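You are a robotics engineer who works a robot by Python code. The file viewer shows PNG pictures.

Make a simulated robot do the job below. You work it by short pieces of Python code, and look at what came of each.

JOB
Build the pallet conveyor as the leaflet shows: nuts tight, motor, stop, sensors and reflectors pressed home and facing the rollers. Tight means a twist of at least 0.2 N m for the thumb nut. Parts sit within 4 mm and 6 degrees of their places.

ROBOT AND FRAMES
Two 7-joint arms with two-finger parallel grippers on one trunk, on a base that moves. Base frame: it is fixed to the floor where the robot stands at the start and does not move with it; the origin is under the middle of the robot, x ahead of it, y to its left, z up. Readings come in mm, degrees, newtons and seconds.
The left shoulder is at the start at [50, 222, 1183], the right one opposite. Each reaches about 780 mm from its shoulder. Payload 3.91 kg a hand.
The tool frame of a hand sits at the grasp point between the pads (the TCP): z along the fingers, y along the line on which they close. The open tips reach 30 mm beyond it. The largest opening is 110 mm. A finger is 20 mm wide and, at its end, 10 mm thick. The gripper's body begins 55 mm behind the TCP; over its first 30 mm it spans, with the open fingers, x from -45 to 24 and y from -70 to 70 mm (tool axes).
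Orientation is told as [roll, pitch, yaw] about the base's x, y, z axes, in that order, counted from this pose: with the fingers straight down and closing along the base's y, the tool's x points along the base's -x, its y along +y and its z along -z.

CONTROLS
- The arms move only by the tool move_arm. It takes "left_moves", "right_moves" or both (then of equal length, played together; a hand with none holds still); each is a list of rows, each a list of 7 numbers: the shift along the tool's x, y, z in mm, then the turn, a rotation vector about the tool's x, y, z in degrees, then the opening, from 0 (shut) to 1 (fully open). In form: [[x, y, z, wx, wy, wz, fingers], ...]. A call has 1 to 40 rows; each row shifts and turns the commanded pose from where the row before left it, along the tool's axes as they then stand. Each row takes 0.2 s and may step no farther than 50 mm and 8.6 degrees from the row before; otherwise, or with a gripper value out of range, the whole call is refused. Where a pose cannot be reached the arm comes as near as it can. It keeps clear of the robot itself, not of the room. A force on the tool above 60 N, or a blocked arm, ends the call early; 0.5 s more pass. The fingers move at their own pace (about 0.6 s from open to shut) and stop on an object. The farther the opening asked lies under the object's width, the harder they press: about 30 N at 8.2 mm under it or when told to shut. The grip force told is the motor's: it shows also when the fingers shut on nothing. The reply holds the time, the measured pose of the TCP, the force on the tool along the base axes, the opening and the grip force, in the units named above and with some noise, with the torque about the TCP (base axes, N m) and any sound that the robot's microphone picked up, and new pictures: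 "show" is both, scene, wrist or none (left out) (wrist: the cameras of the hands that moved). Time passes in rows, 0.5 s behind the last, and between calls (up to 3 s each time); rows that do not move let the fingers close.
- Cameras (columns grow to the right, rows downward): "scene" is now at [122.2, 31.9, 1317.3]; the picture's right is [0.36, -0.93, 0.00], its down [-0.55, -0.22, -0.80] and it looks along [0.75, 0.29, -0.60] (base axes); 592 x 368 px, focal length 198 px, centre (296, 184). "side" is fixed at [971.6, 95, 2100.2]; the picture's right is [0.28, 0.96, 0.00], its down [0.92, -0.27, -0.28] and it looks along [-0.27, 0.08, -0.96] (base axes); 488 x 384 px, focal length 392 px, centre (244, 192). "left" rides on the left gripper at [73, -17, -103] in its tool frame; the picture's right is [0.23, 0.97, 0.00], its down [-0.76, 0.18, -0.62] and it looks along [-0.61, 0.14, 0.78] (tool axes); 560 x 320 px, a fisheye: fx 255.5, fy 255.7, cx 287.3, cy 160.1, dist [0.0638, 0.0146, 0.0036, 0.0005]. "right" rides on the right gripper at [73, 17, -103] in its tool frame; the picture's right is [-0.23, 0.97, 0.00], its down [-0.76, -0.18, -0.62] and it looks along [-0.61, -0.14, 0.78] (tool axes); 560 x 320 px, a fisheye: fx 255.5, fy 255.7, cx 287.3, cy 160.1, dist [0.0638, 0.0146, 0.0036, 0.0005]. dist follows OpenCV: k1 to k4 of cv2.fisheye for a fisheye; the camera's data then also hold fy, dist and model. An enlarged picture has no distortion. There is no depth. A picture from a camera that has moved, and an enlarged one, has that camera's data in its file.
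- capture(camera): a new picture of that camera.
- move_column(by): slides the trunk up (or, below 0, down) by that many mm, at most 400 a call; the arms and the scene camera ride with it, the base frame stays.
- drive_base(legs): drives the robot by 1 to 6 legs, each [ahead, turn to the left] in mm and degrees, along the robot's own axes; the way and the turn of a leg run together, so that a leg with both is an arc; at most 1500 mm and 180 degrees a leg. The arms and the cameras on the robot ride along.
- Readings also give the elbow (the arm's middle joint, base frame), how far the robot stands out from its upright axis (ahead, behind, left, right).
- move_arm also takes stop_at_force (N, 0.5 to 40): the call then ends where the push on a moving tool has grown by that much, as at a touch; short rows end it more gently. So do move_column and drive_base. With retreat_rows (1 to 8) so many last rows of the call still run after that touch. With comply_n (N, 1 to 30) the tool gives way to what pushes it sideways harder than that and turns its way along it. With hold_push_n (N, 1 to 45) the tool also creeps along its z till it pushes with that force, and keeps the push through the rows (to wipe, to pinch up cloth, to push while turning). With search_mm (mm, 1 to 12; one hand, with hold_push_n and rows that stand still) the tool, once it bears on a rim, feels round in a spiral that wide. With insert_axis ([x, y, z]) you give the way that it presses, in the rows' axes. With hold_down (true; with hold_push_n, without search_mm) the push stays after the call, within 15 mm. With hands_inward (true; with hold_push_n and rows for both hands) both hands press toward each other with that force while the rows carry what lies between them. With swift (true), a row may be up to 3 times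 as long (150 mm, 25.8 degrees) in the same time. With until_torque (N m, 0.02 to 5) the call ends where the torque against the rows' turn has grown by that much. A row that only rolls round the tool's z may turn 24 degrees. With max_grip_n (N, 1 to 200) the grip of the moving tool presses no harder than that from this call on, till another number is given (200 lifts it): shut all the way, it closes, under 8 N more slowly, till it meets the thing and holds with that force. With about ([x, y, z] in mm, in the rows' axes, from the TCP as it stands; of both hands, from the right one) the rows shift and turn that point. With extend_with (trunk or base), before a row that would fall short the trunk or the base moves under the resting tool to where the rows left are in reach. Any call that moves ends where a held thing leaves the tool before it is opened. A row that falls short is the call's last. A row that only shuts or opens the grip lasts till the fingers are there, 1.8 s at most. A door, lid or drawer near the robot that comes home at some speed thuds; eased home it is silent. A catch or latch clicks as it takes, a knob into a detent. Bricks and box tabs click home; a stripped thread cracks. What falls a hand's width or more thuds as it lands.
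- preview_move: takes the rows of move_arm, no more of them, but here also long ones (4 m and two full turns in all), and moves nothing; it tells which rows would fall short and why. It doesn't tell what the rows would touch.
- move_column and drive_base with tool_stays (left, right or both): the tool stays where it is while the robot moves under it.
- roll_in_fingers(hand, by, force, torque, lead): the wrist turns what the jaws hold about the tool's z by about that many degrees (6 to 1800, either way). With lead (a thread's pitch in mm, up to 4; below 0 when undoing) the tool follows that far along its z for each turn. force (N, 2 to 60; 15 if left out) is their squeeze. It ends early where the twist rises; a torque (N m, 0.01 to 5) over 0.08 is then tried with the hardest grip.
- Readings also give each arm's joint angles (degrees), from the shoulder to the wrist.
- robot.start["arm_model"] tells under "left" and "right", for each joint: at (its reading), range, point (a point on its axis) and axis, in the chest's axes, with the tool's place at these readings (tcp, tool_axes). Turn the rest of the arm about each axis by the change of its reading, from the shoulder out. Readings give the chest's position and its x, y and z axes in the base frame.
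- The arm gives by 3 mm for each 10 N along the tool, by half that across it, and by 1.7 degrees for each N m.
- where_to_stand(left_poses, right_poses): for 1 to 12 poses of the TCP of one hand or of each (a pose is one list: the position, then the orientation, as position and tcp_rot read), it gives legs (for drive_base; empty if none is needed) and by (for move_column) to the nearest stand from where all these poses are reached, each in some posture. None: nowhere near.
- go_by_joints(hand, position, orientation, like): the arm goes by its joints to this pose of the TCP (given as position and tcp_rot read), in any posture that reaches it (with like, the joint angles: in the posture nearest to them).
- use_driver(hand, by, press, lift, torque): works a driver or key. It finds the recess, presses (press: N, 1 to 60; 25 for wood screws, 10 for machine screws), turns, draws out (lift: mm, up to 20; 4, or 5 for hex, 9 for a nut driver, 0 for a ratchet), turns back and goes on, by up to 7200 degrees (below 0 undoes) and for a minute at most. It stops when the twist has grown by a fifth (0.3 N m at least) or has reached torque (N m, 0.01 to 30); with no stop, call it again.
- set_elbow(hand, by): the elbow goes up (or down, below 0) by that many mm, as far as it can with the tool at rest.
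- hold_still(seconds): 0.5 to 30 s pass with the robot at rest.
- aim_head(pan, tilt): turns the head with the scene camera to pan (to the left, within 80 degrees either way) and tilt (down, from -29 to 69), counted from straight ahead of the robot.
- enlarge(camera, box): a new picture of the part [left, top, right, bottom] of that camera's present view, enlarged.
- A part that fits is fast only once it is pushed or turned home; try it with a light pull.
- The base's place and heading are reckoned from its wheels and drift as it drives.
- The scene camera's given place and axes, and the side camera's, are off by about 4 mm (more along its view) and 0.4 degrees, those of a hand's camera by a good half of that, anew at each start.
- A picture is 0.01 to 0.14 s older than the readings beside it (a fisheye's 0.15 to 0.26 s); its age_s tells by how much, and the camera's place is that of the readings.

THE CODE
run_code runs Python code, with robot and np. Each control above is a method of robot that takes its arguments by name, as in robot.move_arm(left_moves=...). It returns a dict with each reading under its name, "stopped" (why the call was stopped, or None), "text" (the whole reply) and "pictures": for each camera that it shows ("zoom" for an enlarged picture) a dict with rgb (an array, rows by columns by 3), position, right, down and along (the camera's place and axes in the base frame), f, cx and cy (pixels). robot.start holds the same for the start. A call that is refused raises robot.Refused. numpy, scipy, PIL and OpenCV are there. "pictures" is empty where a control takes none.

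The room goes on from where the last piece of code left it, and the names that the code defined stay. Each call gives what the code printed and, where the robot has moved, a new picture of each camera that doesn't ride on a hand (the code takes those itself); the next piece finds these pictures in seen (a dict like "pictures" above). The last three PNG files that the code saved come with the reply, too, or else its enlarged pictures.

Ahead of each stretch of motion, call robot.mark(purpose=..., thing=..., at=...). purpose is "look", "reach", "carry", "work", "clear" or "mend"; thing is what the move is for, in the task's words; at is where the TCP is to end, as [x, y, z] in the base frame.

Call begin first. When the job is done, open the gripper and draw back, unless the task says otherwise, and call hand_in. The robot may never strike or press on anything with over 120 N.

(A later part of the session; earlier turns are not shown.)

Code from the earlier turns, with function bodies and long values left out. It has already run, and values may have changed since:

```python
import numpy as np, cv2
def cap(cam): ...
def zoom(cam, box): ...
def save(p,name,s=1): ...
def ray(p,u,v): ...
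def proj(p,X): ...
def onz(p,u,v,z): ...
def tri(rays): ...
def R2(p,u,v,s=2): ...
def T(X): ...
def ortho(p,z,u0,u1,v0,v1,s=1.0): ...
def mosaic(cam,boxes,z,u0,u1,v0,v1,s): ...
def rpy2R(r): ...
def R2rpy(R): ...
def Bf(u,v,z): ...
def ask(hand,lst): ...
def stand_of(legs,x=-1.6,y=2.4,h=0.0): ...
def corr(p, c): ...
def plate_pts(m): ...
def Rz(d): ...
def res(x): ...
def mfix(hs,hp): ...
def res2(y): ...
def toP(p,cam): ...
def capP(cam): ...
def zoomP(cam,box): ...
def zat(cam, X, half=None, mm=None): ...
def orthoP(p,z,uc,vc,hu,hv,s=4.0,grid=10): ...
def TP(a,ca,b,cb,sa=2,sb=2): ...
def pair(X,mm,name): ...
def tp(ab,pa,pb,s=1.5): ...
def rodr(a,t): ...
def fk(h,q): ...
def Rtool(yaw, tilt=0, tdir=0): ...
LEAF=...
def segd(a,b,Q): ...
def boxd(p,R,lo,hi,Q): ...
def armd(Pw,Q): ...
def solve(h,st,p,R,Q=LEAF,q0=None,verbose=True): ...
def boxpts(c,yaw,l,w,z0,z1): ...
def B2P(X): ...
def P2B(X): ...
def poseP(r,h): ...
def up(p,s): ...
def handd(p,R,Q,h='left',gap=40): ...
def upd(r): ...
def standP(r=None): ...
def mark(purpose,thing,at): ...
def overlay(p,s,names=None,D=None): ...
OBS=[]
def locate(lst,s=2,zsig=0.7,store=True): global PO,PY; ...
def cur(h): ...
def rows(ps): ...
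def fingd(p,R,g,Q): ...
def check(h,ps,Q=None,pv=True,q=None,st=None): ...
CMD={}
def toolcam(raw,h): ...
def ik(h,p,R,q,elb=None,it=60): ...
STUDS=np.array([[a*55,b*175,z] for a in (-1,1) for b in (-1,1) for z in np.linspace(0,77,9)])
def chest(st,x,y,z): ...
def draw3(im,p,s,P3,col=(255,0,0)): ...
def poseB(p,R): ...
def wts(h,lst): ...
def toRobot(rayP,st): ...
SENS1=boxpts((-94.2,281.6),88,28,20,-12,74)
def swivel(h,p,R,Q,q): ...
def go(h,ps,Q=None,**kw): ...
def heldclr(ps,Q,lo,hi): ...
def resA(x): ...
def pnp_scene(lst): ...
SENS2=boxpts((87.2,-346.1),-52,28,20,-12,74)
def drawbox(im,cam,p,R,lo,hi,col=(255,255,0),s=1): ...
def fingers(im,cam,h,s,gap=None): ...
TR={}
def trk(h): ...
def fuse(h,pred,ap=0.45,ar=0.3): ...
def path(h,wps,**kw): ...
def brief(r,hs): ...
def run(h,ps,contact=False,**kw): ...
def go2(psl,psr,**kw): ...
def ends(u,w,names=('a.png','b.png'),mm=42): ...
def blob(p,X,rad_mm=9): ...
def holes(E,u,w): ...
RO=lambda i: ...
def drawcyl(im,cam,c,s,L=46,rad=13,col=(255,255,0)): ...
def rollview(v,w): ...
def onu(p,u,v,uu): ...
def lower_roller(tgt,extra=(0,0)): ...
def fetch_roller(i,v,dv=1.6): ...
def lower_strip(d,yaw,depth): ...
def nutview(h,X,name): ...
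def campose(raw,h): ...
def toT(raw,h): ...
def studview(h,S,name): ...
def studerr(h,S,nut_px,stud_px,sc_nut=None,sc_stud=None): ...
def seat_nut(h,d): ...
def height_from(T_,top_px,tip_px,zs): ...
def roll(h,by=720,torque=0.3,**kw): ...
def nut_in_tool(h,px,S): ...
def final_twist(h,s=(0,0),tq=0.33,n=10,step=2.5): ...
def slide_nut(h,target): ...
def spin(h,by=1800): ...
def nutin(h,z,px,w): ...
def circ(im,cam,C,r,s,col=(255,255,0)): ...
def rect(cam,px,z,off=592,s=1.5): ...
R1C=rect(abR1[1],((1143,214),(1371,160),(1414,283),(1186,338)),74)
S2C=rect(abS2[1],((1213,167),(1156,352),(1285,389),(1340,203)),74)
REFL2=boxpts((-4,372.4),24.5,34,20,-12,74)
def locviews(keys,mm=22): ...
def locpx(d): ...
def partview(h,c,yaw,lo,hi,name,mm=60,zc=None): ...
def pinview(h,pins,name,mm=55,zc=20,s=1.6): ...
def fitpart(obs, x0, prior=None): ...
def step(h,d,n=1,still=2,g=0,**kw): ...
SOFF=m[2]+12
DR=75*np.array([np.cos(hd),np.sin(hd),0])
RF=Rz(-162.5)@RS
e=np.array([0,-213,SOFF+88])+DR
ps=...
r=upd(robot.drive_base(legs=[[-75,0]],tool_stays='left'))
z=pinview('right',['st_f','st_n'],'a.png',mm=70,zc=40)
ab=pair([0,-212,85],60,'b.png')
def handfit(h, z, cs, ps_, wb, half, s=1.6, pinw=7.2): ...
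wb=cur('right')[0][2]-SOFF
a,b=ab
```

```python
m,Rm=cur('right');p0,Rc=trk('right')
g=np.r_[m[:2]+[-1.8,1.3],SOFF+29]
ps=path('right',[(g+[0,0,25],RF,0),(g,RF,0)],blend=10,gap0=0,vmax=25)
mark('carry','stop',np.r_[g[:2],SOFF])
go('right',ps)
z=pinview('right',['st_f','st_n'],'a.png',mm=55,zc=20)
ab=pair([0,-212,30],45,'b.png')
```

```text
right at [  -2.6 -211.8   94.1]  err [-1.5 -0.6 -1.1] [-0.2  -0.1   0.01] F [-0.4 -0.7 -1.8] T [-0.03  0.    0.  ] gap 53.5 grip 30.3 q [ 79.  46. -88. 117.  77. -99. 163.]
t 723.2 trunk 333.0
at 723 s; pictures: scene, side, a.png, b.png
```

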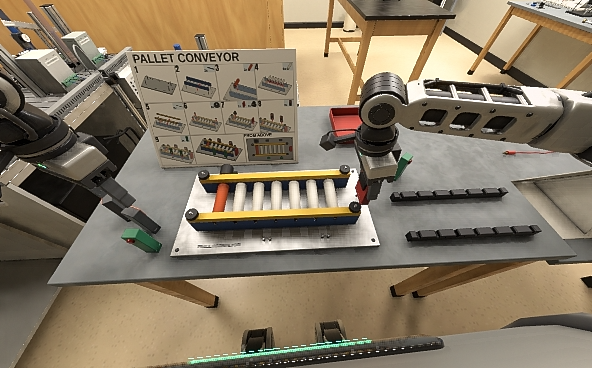

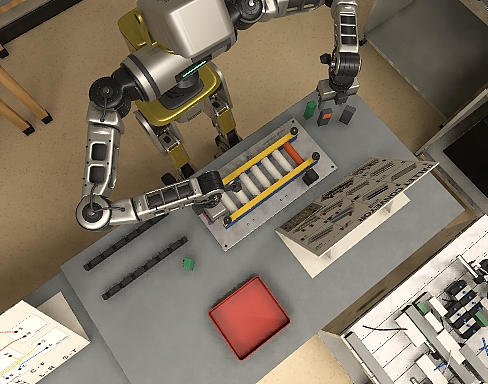

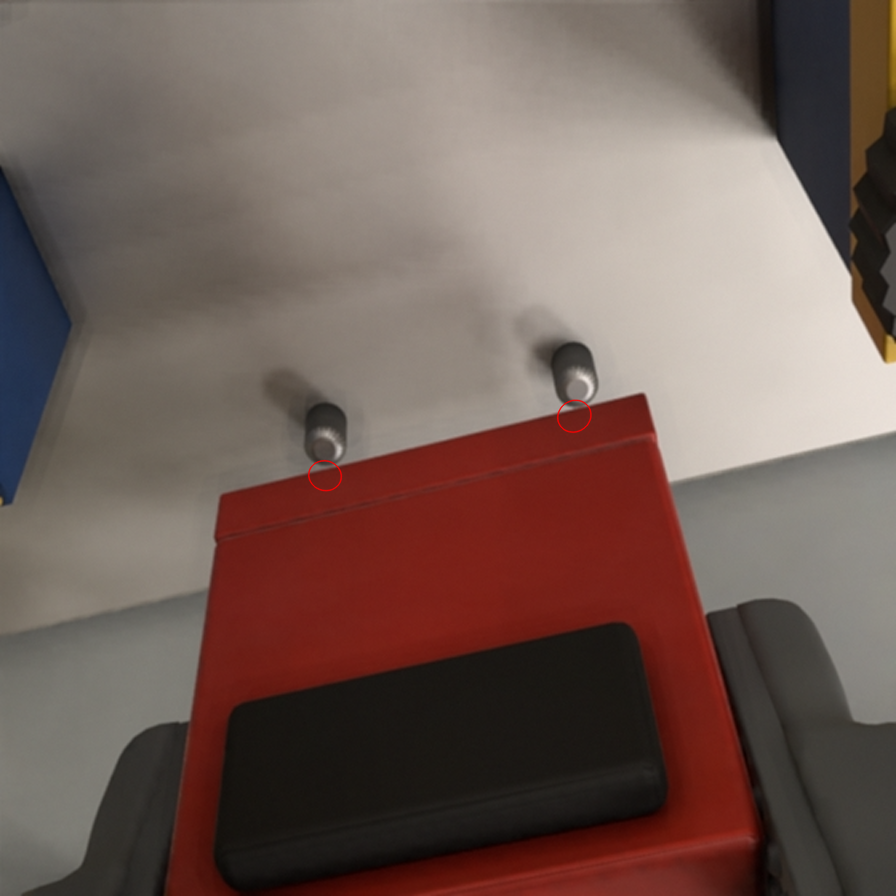

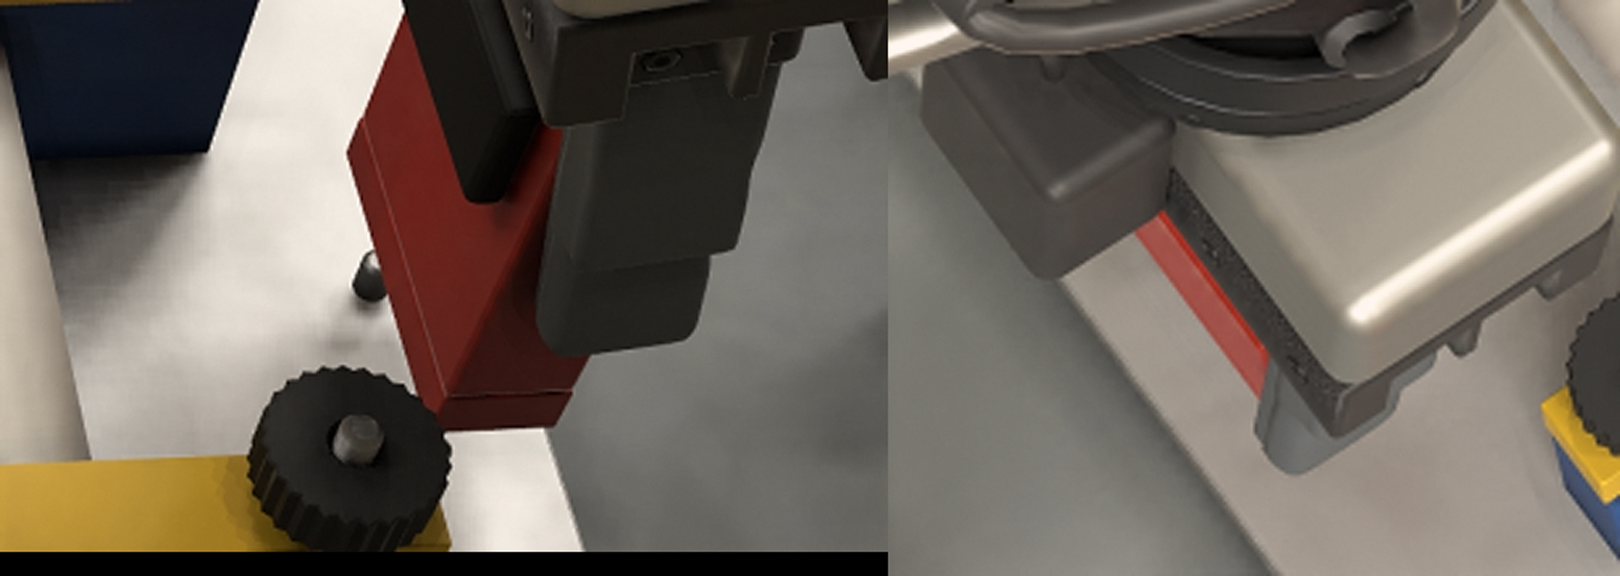

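```python
wb=cur('right')[0][2]-SOFF
d=handfit('right',z,((221,494),(645,392)),((325,450),(577,389)),wb,10)
a,b=ab
xs=fitpart([(a,(27,10,0),347/1.5,153/1.5),(a,(-27,-10,0),558/1.5,427/1.5)],[0,-212,wb,0],prior=[(2,wb,1),(3,0,0.3)])
print(wb,trk('right')[0])
```

```text
part [  -2.4  -210.82   27.9 ] len 53.98 pins [  -0.96 -209.2     7.2 ] sep 35.84 move by [1.44 1.62] turn by -0.04 angles 0.08 0.05
fit [  -0.42 -213.35   27.68    0.12] res [ 0.04 -0.16 -0.04  0.15 -0.05  0.1 ]
27.89639831775446 [  -1.8  -211.48   94.68]
at 723 s; pictures: none, as the robot has not moved
```

```python
def seat(h,target,off,thing,Rn=None,F=14):
    p0,Rc=trk(h);Rn=Rc if Rn is None else Rn;D=p0[2]-off;t=np.array(target,float)
    lv=[x for x in (D-6,13,10,8,6.5,5,3.5,2,0.5,-1,-2.5,-4,-5.5) if x<D-1]
    if len(lv)>1 and lv[0]<lv[1]+1: lv=lv[1:]
    ps=[(p0,Rc,0)]+[(np.r_[t,off+x],Rn,0) for x in lv]
    mark('work',thing,np.r_[t,off])
    r=run(h,ps,stop_at_force=F,contact=True);print('bottom',cur(h)[0][2]-off);return r
r=seat('right',cur('right')[0][:2]+[1.0,1.5],SOFF,'stop')
z=pinview('right',['st_f','st_n'],'a.png',mm=55,zc=20)
```

```text
right at [  -0.3 -210.8   64.5]  err [ 1.3 -0.5  3.8] [-0.24 -0.17 -0.07] F [ 0.2 -6.5  1.4] T [0.23 0.02 0.08] gap 53.5 grip 30.5 q [ 75.  45. -89. 115.  73. -96. 163.]
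t 726.8 trunk 333.0 heard: snap stopped in row 13 (right hand): the force on the tool changed by as much as was asked; the commanded pose now lies on the row's line, as far along as the tool got
bottom -1.7036016822455622
at 727 s; pictures: scene, side, a.png
```

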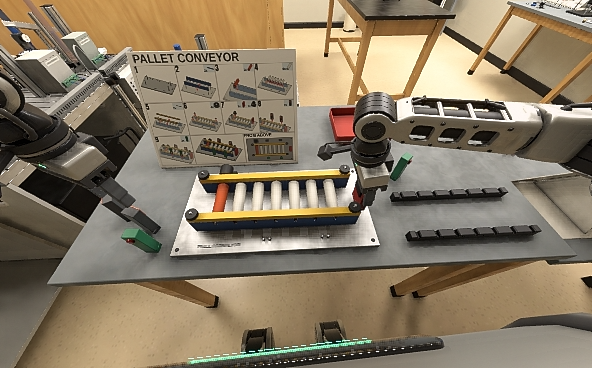

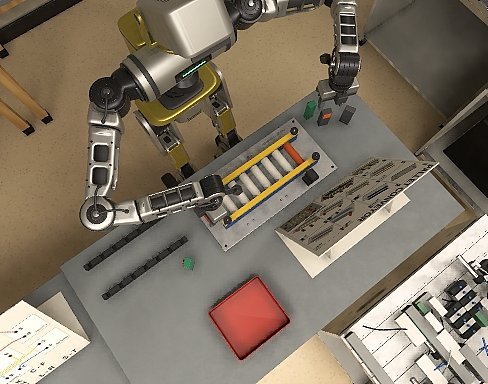

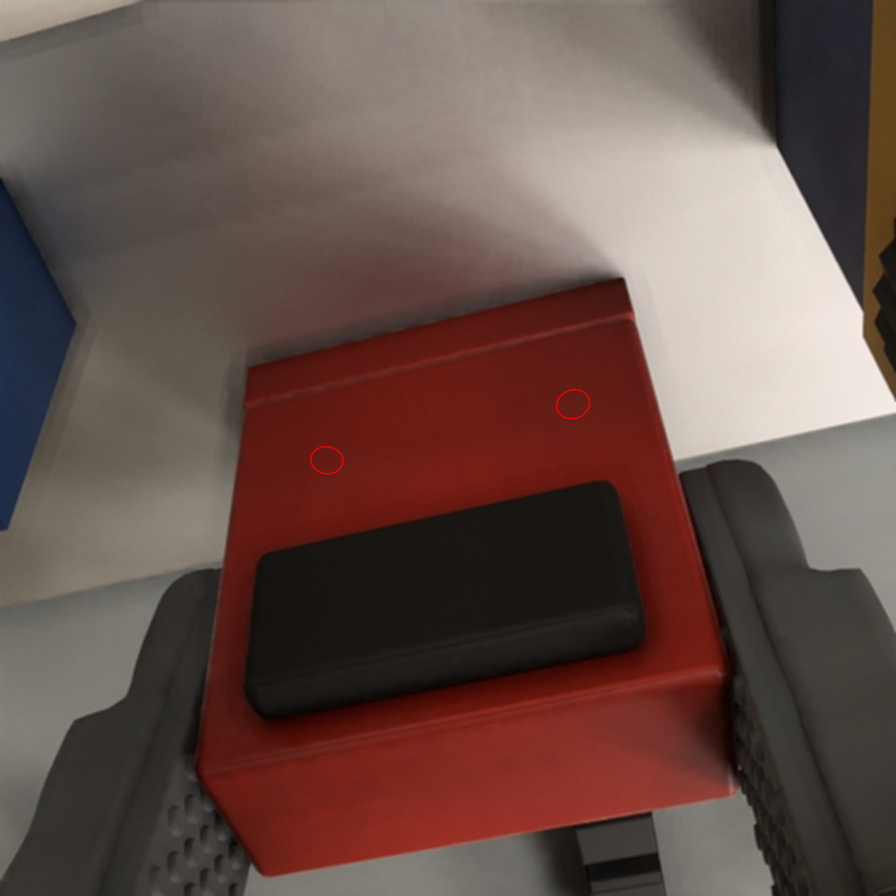

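```python
def pull(h,thing,d=2.2):
    w1=cur(h)[0][2];mark('work',thing,cur(h)[0]);r=step(h,[0,0,d],n=1,still=0);print('rise %.1f'%(cur(h)[0][2]-w1));return r
r=pull('right','stop')
z=partview('left',np.r_[R1C[:2],-12],67.8,(-17,-10,0),(17,10,86),'a.png',mm=70,zc=65)
print(cur('left')[0],R2rpy(cur('left')[1]))
```

```text
right at [  -0.3 -210.8   64.6]  err [-0.   0.  -2.1] [-0.17 -0.12 -0.05] F [ 0.4 -6.4 -2.6] T [-0.19 -0.05  0.06] gap 53.5 grip 29.8 q [ 75.  45. -89. 115.  73. -96. 163.]
t 727.2 trunk 335.0
rise 0.1
[-41.12 301.74 144.07] [ -0.    -0.2  -22.51]
at 727 s; pictures: scene, side, a.png
```

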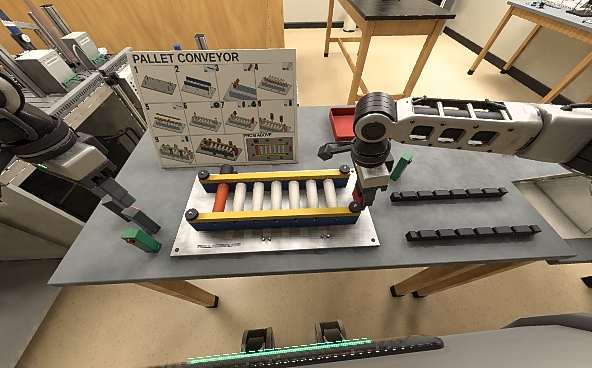

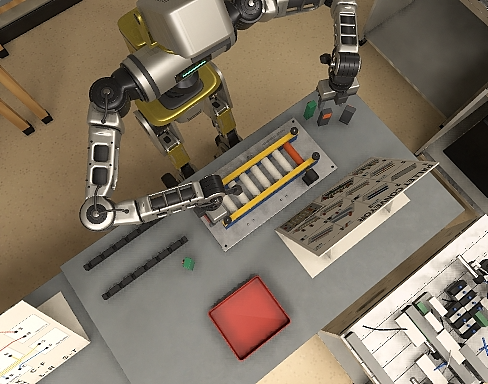

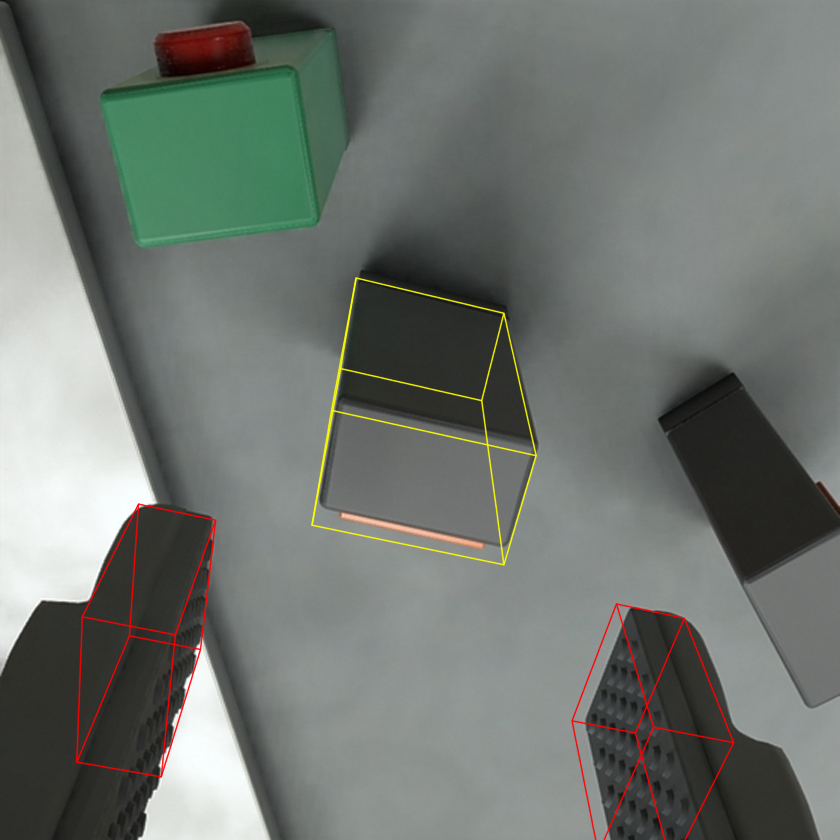

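```python
pr,Rr=trk('right');RS2=Rtool(-141.6)
hvr=np.r_[S2C[:2],122]
psr=path('right',[(pr+[0,0,62],Rr,70),(hvr,RS2,52)],blend=30,gap0=70,vmax=36)
psr=[(pr,Rr,0),(pr,Rr,70),(pr,Rr,70)]+psr[1:]
RR1=Rtool(-22.2);gl=np.r_[R1C[:2],64]+1.5*RR1[:,0]
psl=path('left',[(gl+[0,0,45],RR1,54),(gl,RR1,48)],blend=15,gap0=56,vmax=20)
psl+=[(gl,RR1,48),(gl,RR1,0),(gl,RR1,0)]
STOPF=boxpts((0,-212),0,54,20,0,76);MOTF=boxpts((92,135),0,33,46,0,50)
check('right',psr,np.vstack([LEAF,STUDS,SENS2,STOPF]),pv=False);check('left',psl,np.vstack([LEAF,SENS1,REFL2]),pv=False)
print([ (p.round(0).tolist()) for p,R,g in psr],len(psl))
mark('reach','reflector',gl)
go2(psl,psr)
z=partview('left',np.r_[R1C[:2],-12],67.8,(-17,-10,0),(17,10,86),'a.png',mm=60,zc=50)
ab=pair([0,-212,45],55,'b.png')
```

```text
right 13 rows; ik err 0.0; clr arm 131@0 hand 39@0 fing 8@0 q end [  50.   50.  -37.   94.   66. -111.  172.] elbow [-157. -468.  219.] q7 rng 163.0 172.0
left 10 rows; ik err 0.0; clr arm 136@6 hand 45@6 fing 16@3 q end [  50.   74.  -62.  119. -104.   86. -162.] elbow [-278.  474.  280.] q7 rng -162.0 -162.0
[[-0.0, -211.0, 67.0], [-0.0, -211.0, 67.0], [-0.0, -211.0, 67.0], [-0.0, -211.0, 78.0], [-0.0, -211.0, 100.0], [8.0, -223.0, 125.0], [20.0, -242.0, 127.0], [32.0, -261.0, 126.0], [44.0, -280.0, 125.0], [57.0, -299.0, 124.0], [69.0, -317.0, 123.0], [78.0, -332.0, 123.0], [84.0, -341.0, 122.0], [87.0, -346.0, 122.0]] 11
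left at [-44.7 305.6  64.2]  err [0.5 0.5 0.2] [-0.06  0.13  0.19] F [-0.1  0.8 -1.2] T [ 0.01 -0.01  0.02] gap 33.4 grip 30.3 q [  50.   74.  -61.  118. -104.   86. -162.]
right at [  87.  -345.2  121.6]  err [-0.2  0.6 -0.4] [0.31 0.25 0.09] F [ 0.  -0.4  0.3] T [0.   0.01 0.04] gap 51.7 grip 0.1 q [  52.   51.  -39.   94.   67. -110.  172.]
t 730.8 trunk 335.0
at 731 s; pictures: scene, side, a.png, b.png
```

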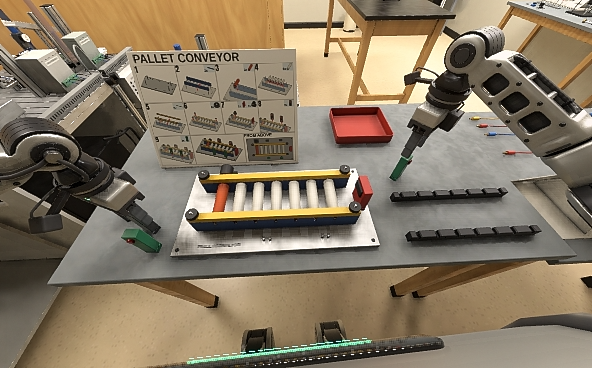

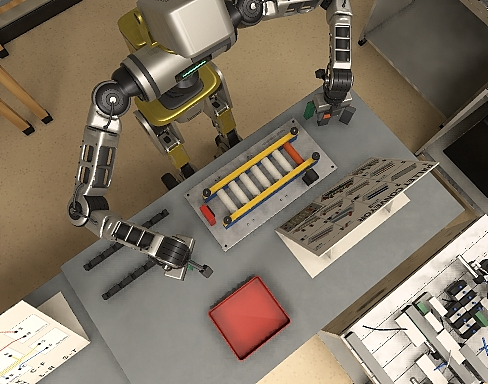

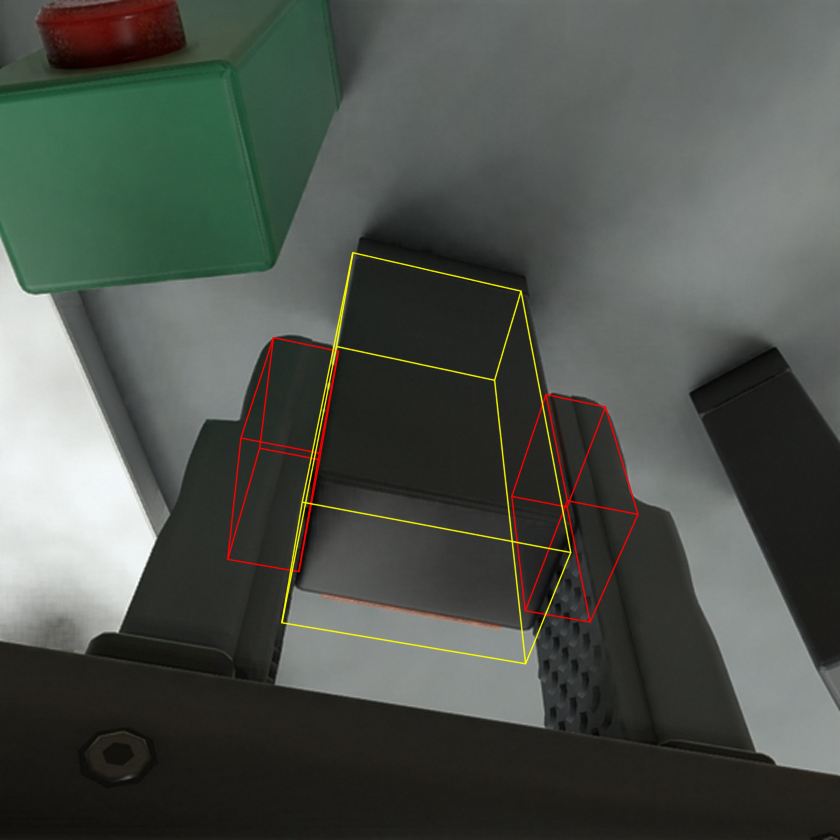

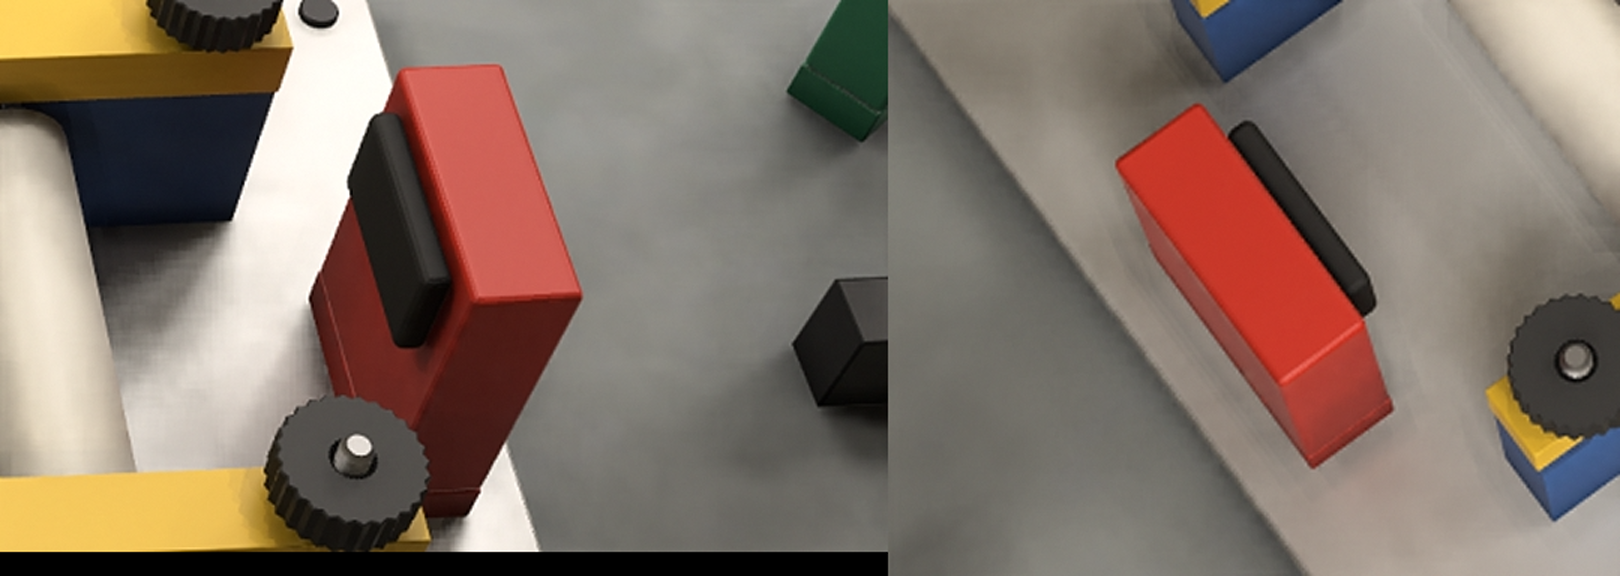

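```python
for a_,b_ in (((400,69),(1364,321)),((502,65),(1283,385)),((582,296),(1115,163)),((472,302),(1198,102))): print(tp(ab,a_,b_))
ROFF=cur('left')[0][2]+12;p0,Rc=trk('left')
RF=Rtool(180);hv=np.array([90.5,-112.5,ROFF+42])
ps=path('left',[(np.r_[p0[:2],ROFF+92],Rtool(-12),0),(np.array([20,110,ROFF+100]),Rtool(85),0),(np.r_[hv[:2],ROFF+92],Rtool(176),0),(hv,RF,0)],blend=35,gap0=0)
Qs=np.vstack([LEAF,STUDS,SENS1,REFL2,STOPF,MOTF])
check('left',ps,Qs,pv=False);print(heldclr(ps,Qs,(-12,-17,-10),(14,17,77)))
print([(p.round(0).tolist(),round(R2rpy(R)[2])) for p,R,g in ps])
```

```text
(array([  25.85, -201.99,   75.93]), 0.1)
(array([  26.43, -221.21,   75.38]), 0.2)
(array([ -26.45, -221.37,   75.51]), 0.2)
(array([ -26.73, -202.09,   75.41]), 0.4)
left 29 rows; ik err 0.0; clr arm 121@17 hand 60@0 fing 25@0 q end [  72.  -12.  -65.   58. -121.  103.   59.] elbow [-69. 122. 253.] q7 rng -161.0 59.0
[19, 20, 20, 23, 33, 39, 43, 49, 47, 44, 38, 36, 39, 42, 49, 60, 59, 61, 67, 77, 91, 106, 116, 111, 97, 82, 64, 52, 51, 51]
[([-45.0, 305.0, 64.0], -22), ([-45.0, 305.0, 79.0], -21), ([-45.0, 305.0, 110.0], -18), ([-44.0, 302.0, 152.0], -12), ([-39.0, 289.0, 166.0], -4), ([-34.0, 273.0, 169.0], 4), ([-29.0, 257.0, 170.0], 12), ([-24.0, 241.0, 171.0], 20), ([-18.0, 225.0, 171.0], 28), ([-13.0, 209.0, 172.0], 36), ([-8.0, 193.0, 173.0], 44), ([-2.0, 177.0, 173.0], 52), ([3.0, 161.0, 174.0], 60), ([8.0, 145.0, 175.0], 68), ([14.0, 129.0, 175.0], 75), ([19.0, 112.0, 176.0], 83), ([25.0, 94.0, 175.0], 91), ([31.0, 75.0, 175.0], 99), ([37.0, 56.0, 174.0], 107), ([43.0, 36.0, 174.0], 115), ([50.0, 17.0, 173.0], 123), ([56.0, -3.0, 172.0], 131), ([62.0, -22.0, 171.0], 139), ([68.0, -41.0, 171.0], 147), ([74.0, -61.0, 170.0], 155), ([80.0, -80.0, 169.0], 163), ([86.0, -99.0, 165.0],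 171), ([90.0, -111.0, 152.0], 177), ([90.0, -112.0, 130.0], 179), ([90.0, -112.0, 118.0], 180)]
at 731 s; pictures: none, as the robot has not moved
```

```python
mark('carry','reflector',hv)
go('left',ps)
z=pinview('left',['r2a','r2b'],'a.png',mm=45,zc=22)
ab=pair([92,-112.5,45],45,'b.png')
```

```text
left at [  89.7 -111.6  116.5]  err [-0.8  0.9 -1.7] [-0.3  -0.1  -0.41] F [-0.8 -0.1 -0.7] T [ 0.01 -0.04  0.  ] gap 33.4 grip 30.0 q [  82.   -8.  -84.   58. -101.   92.   63.]
t 737.0 trunk 337.0
at 737 s; pictures: scene, side, a.png, b.png
```

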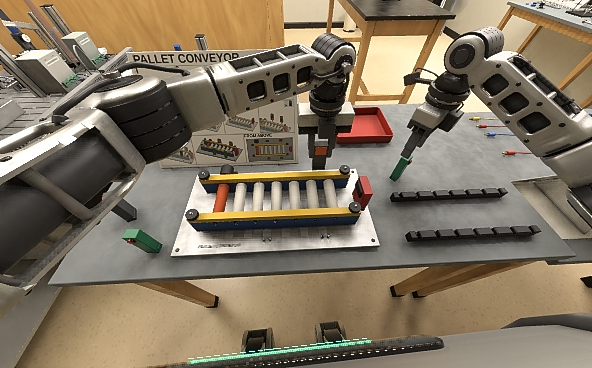

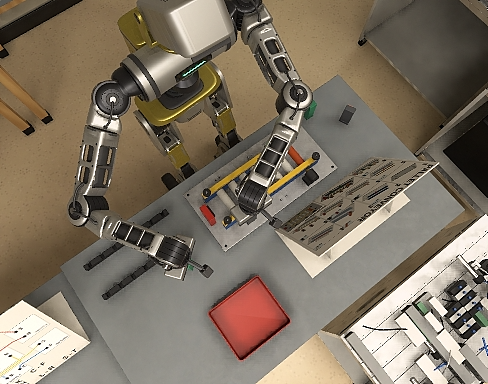

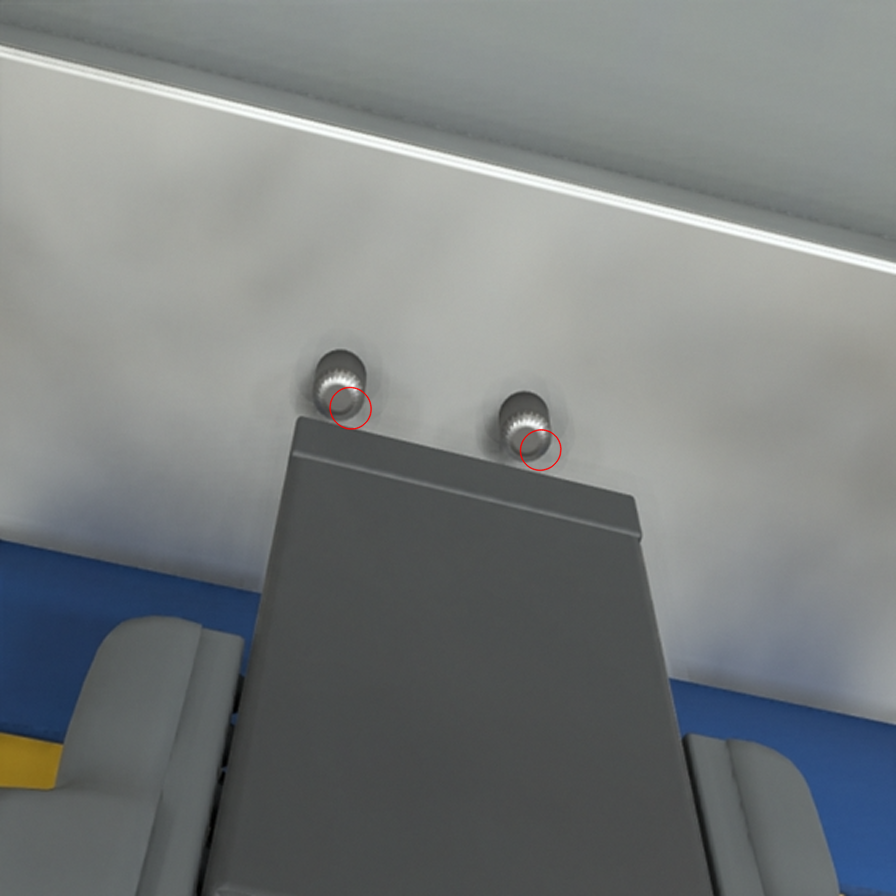

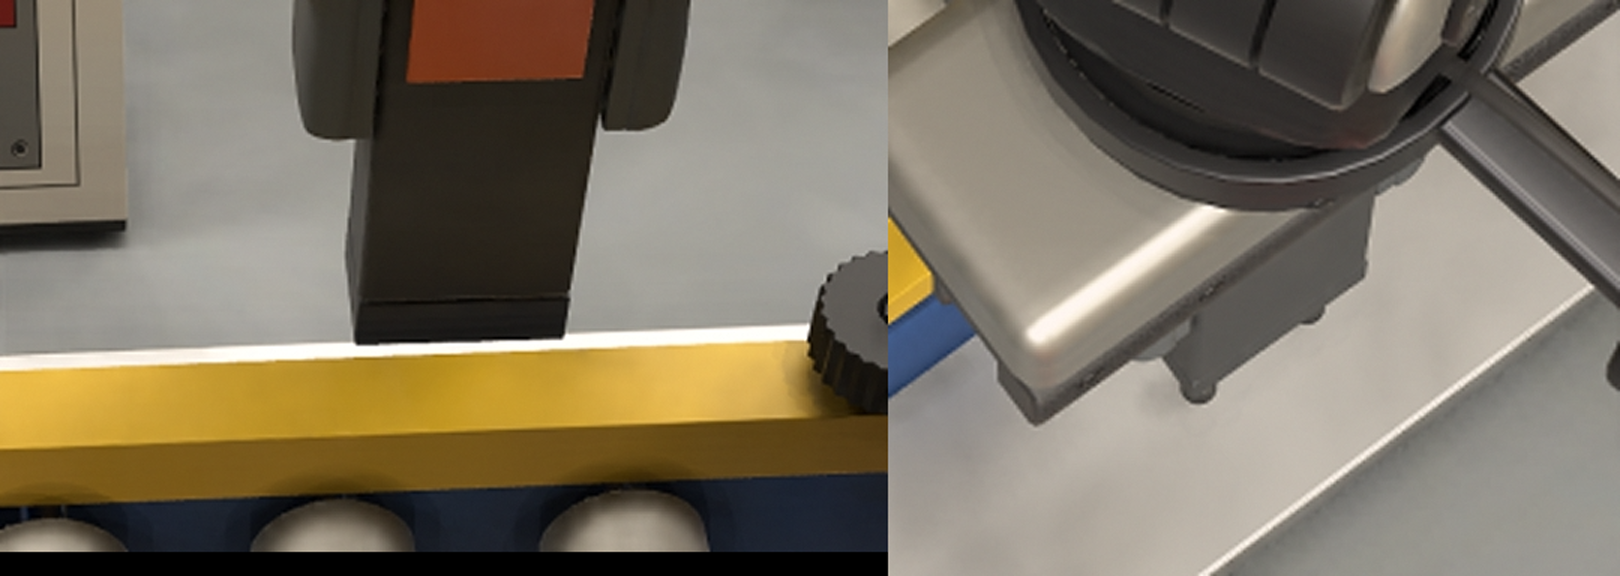

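```python
wb=cur('left')[0][2]-ROFF
d=handfit('left',z,((298,416),(635,496)),((339,398),(527,440)),wb,10)
a,b=ab
xs=fitpart([(a,(-10,17,0),355/1.5,345/1.5),(a,(-10,-17,0),564/1.5,337/1.5),(b,(10,17,0),1366/1.5-592,276/1.5)],[92,-112,wb,0],prior=[(3,-0.4,0.5)])
print(wb,trk('left')[0],cur('left')[0])
```

```text
part [  91.58 -111.99   40.3 ] len 33.75 pins [  93.48 -110.34    7.2 ] sep 21.87 move by [1.91 1.65] turn by 0.89 angles -90.94 -90.05
fit [  90.17 -113.82   40.92   -0.33] res [-0.06 -0.05  0.14  0.08  0.09 -0.02  0.04]
40.299999999999955 [  90.14 -112.11  117.41] [  89.69 -111.63  116.47]
at 737 s; pictures: none, as the robot has not moved
```

```python
r=seat('left',cur('left')[0][:2]+[1.85,1.5],ROFF,'reflector',Rn=Rz(0.65)@trk('left')[1])
z=pinview('left',['r2a','r2b'],'a.png',mm=45,zc=15)
```

```text
left at [  90.6 -110.4   83.7]  err [-1.  -0.3 13. ] [ 0.09  0.13 -0.13] F [ 0.2  0.1 -0.3] T [-0.03 -0.01 -0.01] gap 33.4 grip 29.7 q [  79.   -9.  -86.   56. -102.   89.   63.]
t 740.4 trunk 336.0 stopped in row 11 (left hand): the force on the tool changed by as much as was asked; the commanded pose now lies on the row's line, as far along as the tool got
bottom 7.5
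at 740 s; pictures: scene, side, a.png
```

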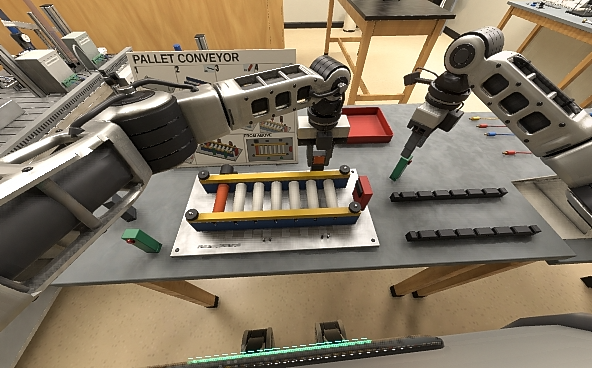

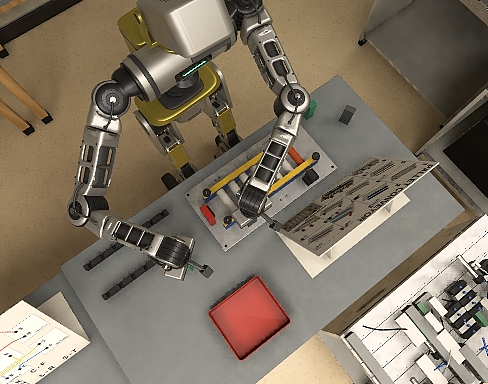

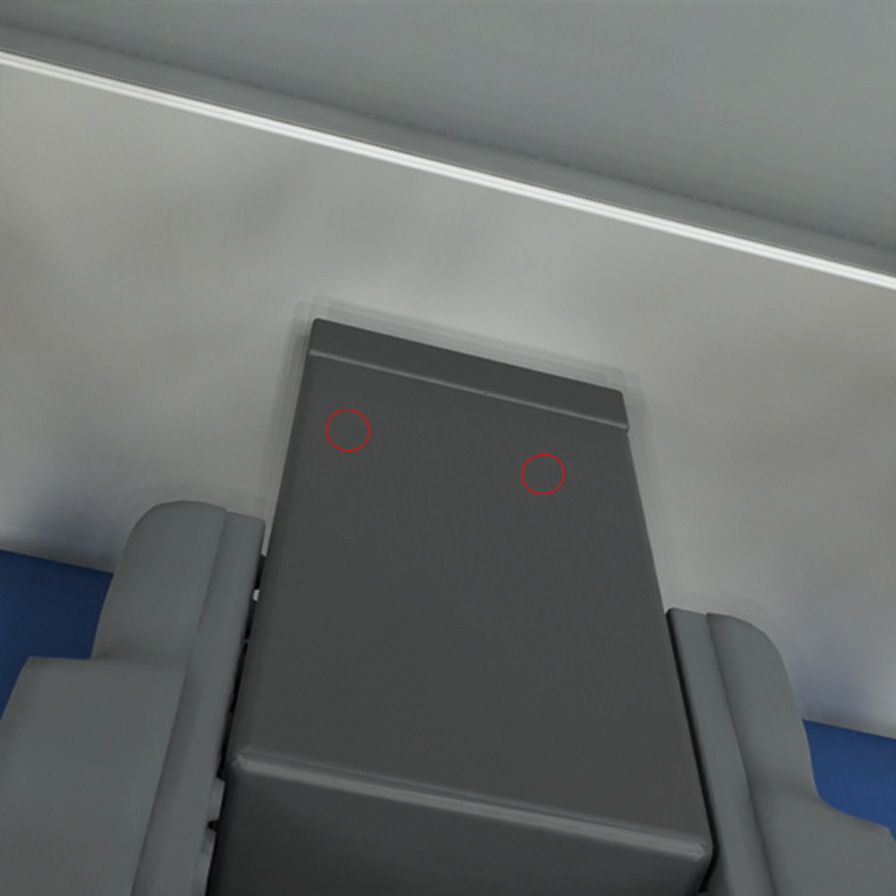

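```python
m,Rm=cur('left');T_=toT(z['raw'],'left')
def Wp(h,z,px,w,s=1.6):
    m,Rm=cur(h);T_=toT(z['raw'],h);o,d=ray(T_,px[0]/s,px[1]/s);o=m+Rm@o;d=Rm@d;return o+d*(w-o[2])/d[2]
print(Wp('left',z,(315,318),7.5),Wp('left',z,(622,392),7.5),Wp('left',z,(448,166),0))
ab=pair([92,-112.5,20],40,'b.png')
```

```text
[102.17 -93.59   7.5 ] [ 102.03 -127.23    7.5 ] [ 118.13 -104.16    0.  ]
at 740 s; pictures: b.png
```

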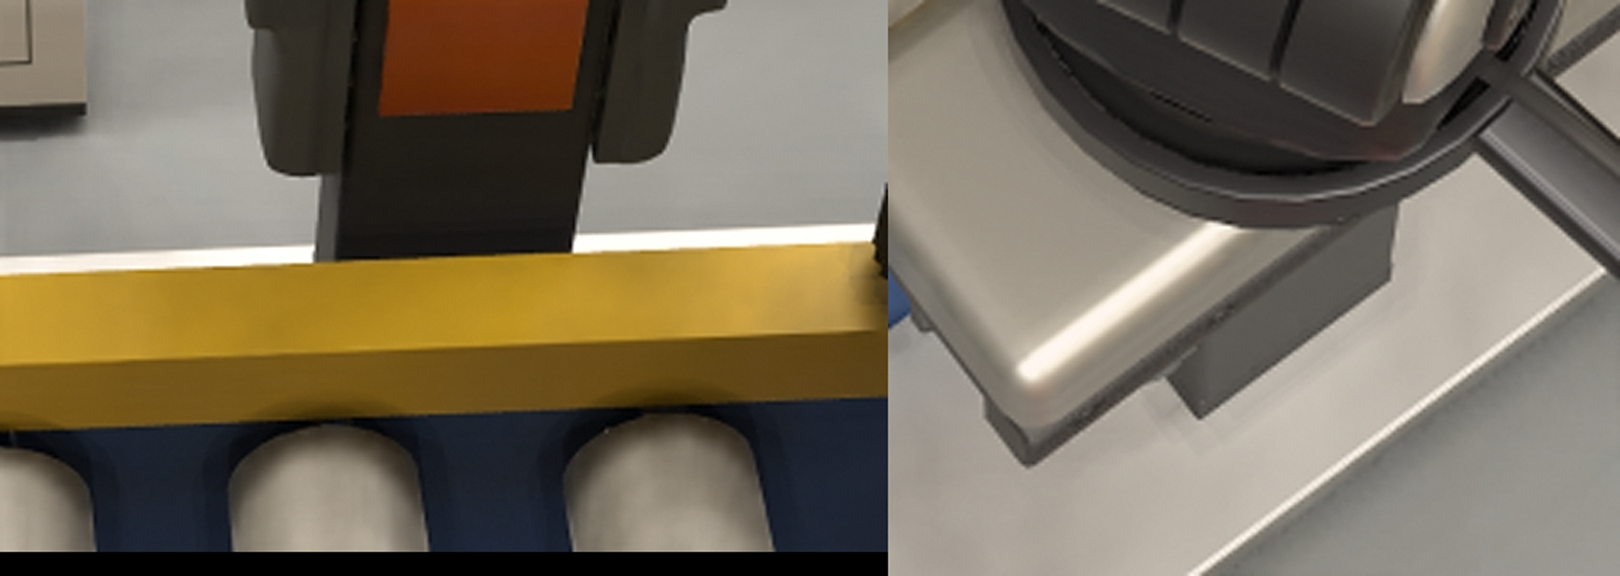

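```python
b=ab[1];c1=onz(b,1391/1.5-592,278/1.5,7.2);c2=onz(b,1202/1.5-592,420/1.5,7.2);print(c1,c2,(c1+c2)/2-[10,0,0])
print('edge',onz(b,1400/1.5-592,420/1.5,0))
# pins in the side camera as seen earlier
print([ (o[1],onz(toP(o[3],o[2]),o[4],o[5],7.22).round(2)) for o in OBS if o[1] in('r2a','r2b','r1a','r1b') and o[2]=='side'])
```

```text
[101.2  -95.02   7.2 ] [ 101.45 -128.46    7.2 ] [  91.32 -111.74    7.2 ]
edge [ 117.04 -105.25    0.  ]
[]
at 740 s; pictures: none, as the robot has not moved
```

```python
def reseat(h,d,off,thing,F=14,dyaw=0):
    p0,Rc=trk(h);t=p0[:2]+d;Rn=Rz(dyaw)@Rc;D=p0[2]-off
    ps=[(p0,Rc,0),(np.r_[t,p0[2]+0.8],Rn,0)]+[(np.r_[t,off+x],Rn,0) for x in (D,D-1.5,D-3,D-4.5,D-6,D-7.5,D-9,D-10.5,D-12,D-13.5)]
    mark('mend',thing,np.r_[t,off])
    r=run(h,ps,stop_at_force=F,contact=True);print('bottom',cur(h)[0][2]-off);return r
r=reseat('left',np.array([1.0,-0.2]),ROFF,'reflector')
z=pinview('left',['r2a','r2b'],'a.png',mm=45,zc=15)
```

```text
left at [  89.6 -111.5   75.4]  err [-1.9 -0.9  5.2] [ 0.16  0.09 -0.09] F [-3.3  1.6 -0.1] T [ 0.04 -0.08  0.02] gap 33.4 grip 30.2 q [  79.  -10.  -86.   55. -102.   88.   62.]
t 743.3 trunk 336.0 heard: snap stopped in row 11 (left hand): the force on the tool changed by as much as was asked; the commanded pose now lies on the row's line, as far along as the tool got
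bottom -0.8000000000000682
at 743 s; pictures: scene, side, a.png
```

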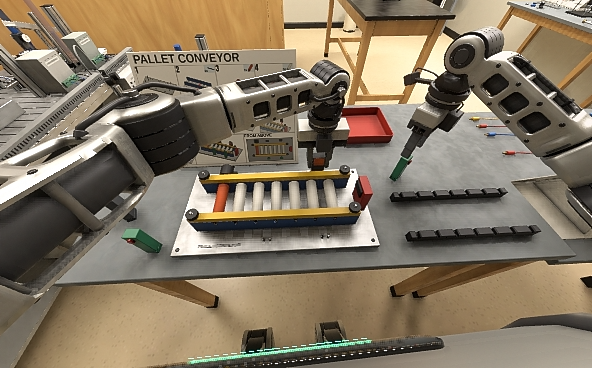

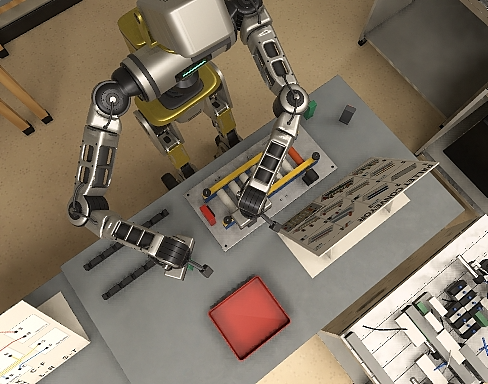

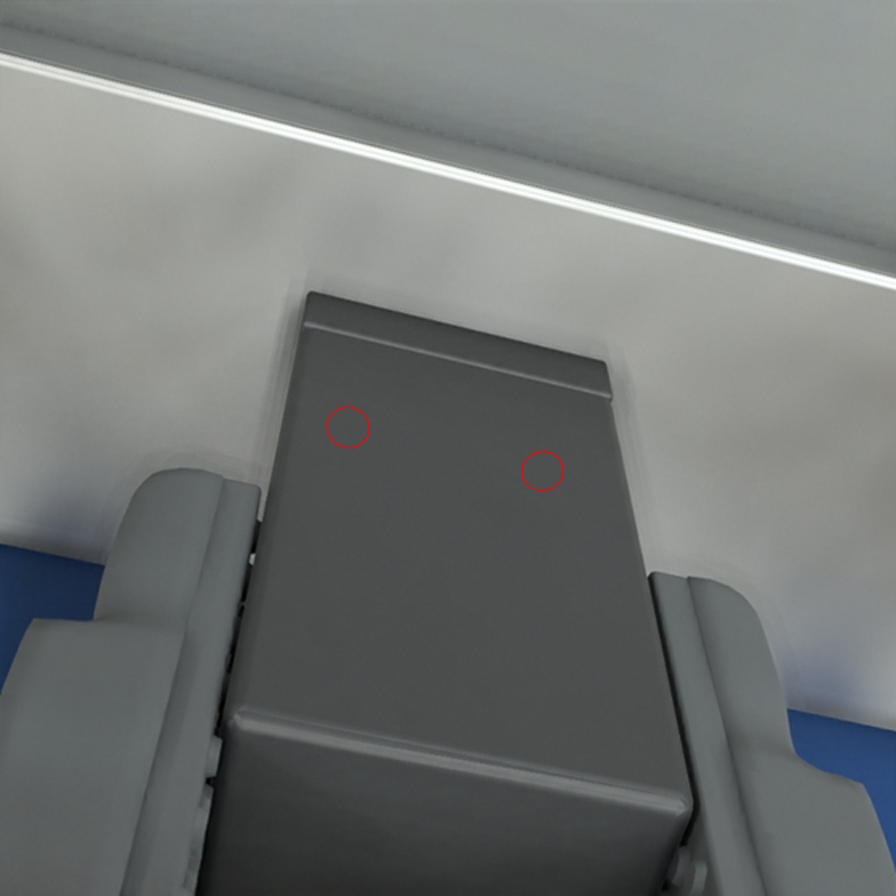

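```python
print(Wp('left',z,(309,291),0),Wp('left',z,(606,362),0),Wp('left',z,(448,166),0))
r=pull('left','reflector',2.5)
ab=pair([92,-112.5,20],40,'b.png')
```

```text
[101.54 -94.54   0.  ] [ 101.49 -128.06    0.  ] [ 117.48 -106.2     0.  ]
left at [  89.6 -111.5   75.4]  err [ 0.   0.  -2.5] [ 0.11  0.06 -0.07] F [-2.3  1.9 -3.4] T [-0.   -0.11  0.06] gap 33.4 grip 30.2 q [  79.   -9.  -86.   55. -102.   88.   62.]
t 743.7 trunk 336.0
rise 0.0
at 744 s; pictures: scene, side, b.png
```

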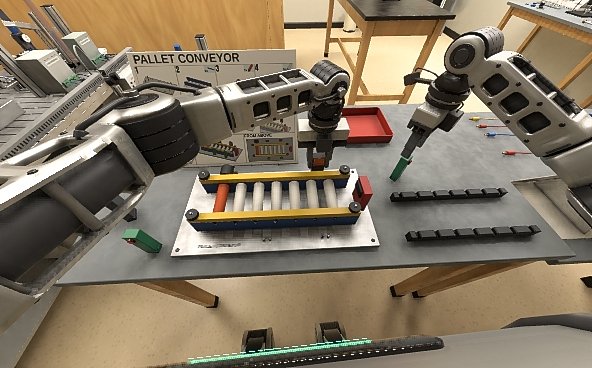

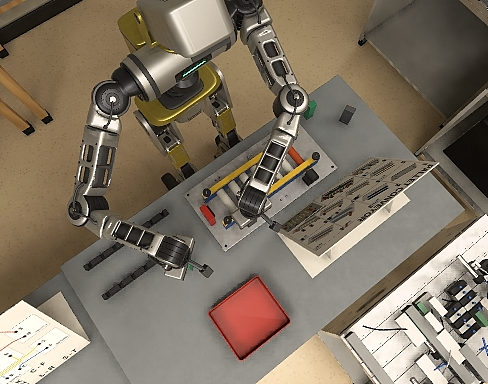

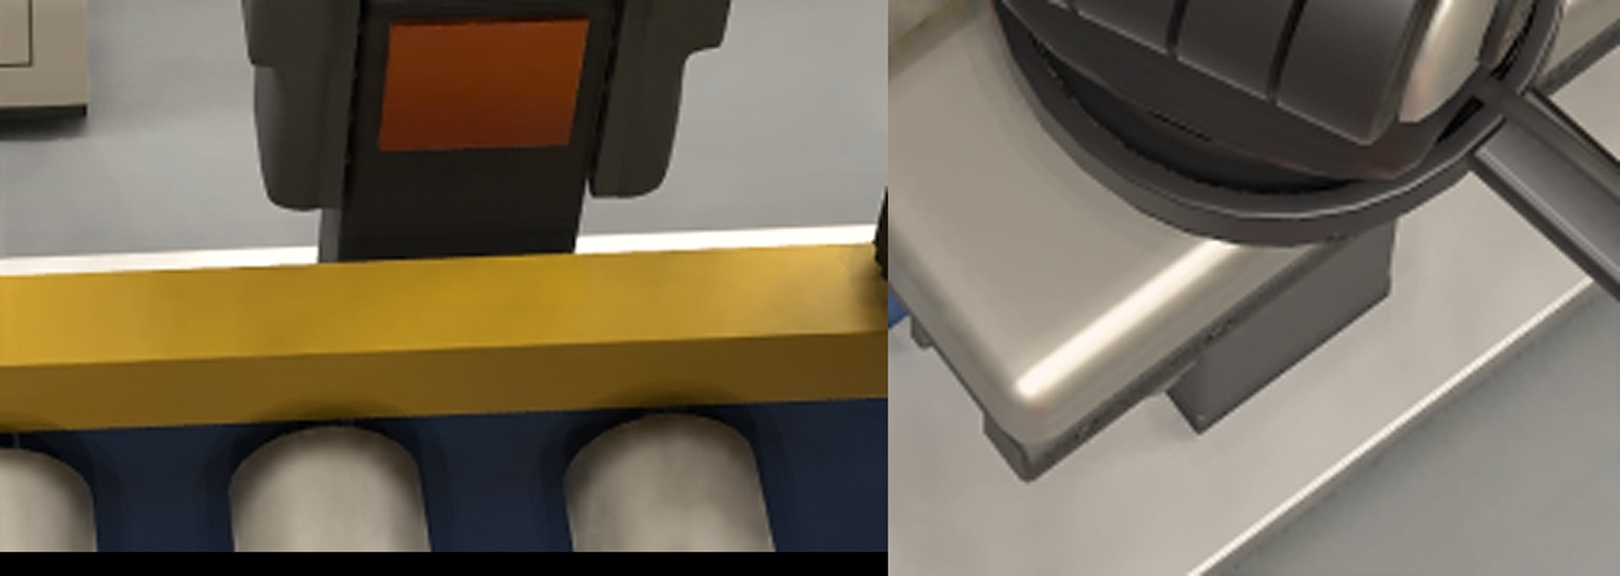

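```python
b=ab[1];c1=onz(b,1389/1.5-592,292/1.5,0);c2=onz(b,1201/1.5-592,435/1.5,0);print(c1,c2,(c1+c2)/2-[10,0,0])
RF1=boxpts((92,-112.5),90,34,20,0,86)
p0,Rc=trk('left');RR2=Rtool(114.7);C2=np.array([-4.0,372.4])
hv=np.r_[C2,122]
ps=path('left',[(np.r_[p0[:2],138],Rc,50),(np.array([45,130,140]),Rtool(147),52),(hv,RR2,54)],blend=35,gap0=50)
ps=[(p0,Rc,0),(p0,Rc,50)]+ps[1:]
Qs=np.vstack([LEAF,STUDS,SENS1,REFL2,STOPF,MOTF,RF1])
check('left',ps,Qs,pv=False)
print([(p.round(0).tolist(),round(R2rpy(R)[2]),round(fingd(p,R,max(g,50),Qs))) for p,R,g in ps])
```

```text
[101.52 -95.34   0.  ] [ 101.96 -128.93    0.  ] [  91.74 -112.14    0.  ]
left 16 rows; ik err 0.0; clr arm 134@0 hand 47@0 fing 7@2 q end [ 78.  77. -80. 105. -93.  88. -40.] elbow [-273.  478.  321.] q7 rng -40.0 64.0
[([90.0, -112.0, 78.0], -180, 7), ([90.0, -112.0, 78.0], -180, 7), ([90.0, -112.0, 92.0], -180, 7), ([89.0, -109.0, 121.0], -180, 7), ([83.0, -74.0, 138.0], 175, 22), ([75.0, -31.0, 139.0], 169, 35), ([67.0, 12.0, 139.0], 163, 74), ([59.0, 54.0, 139.0], 157, 63), ([51.0, 97.0, 140.0], 152, 52), ([43.0, 139.0, 139.0], 146, 32), ([35.0, 182.0, 136.0], 140, 36), ([26.0, 224.0, 133.0], 134, 54), ([17.0, 267.0, 130.0], 129, 73), ([9.0, 309.0, 127.0], 123, 44), ([2.0, 341.0, 124.0], 119, 23), ([-2.0, 362.0, 123.0], 116, 20), ([-4.0, 372.0, 122.0], 115, 21)]
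at 744 s; pictures: none, as the robot has not moved
```

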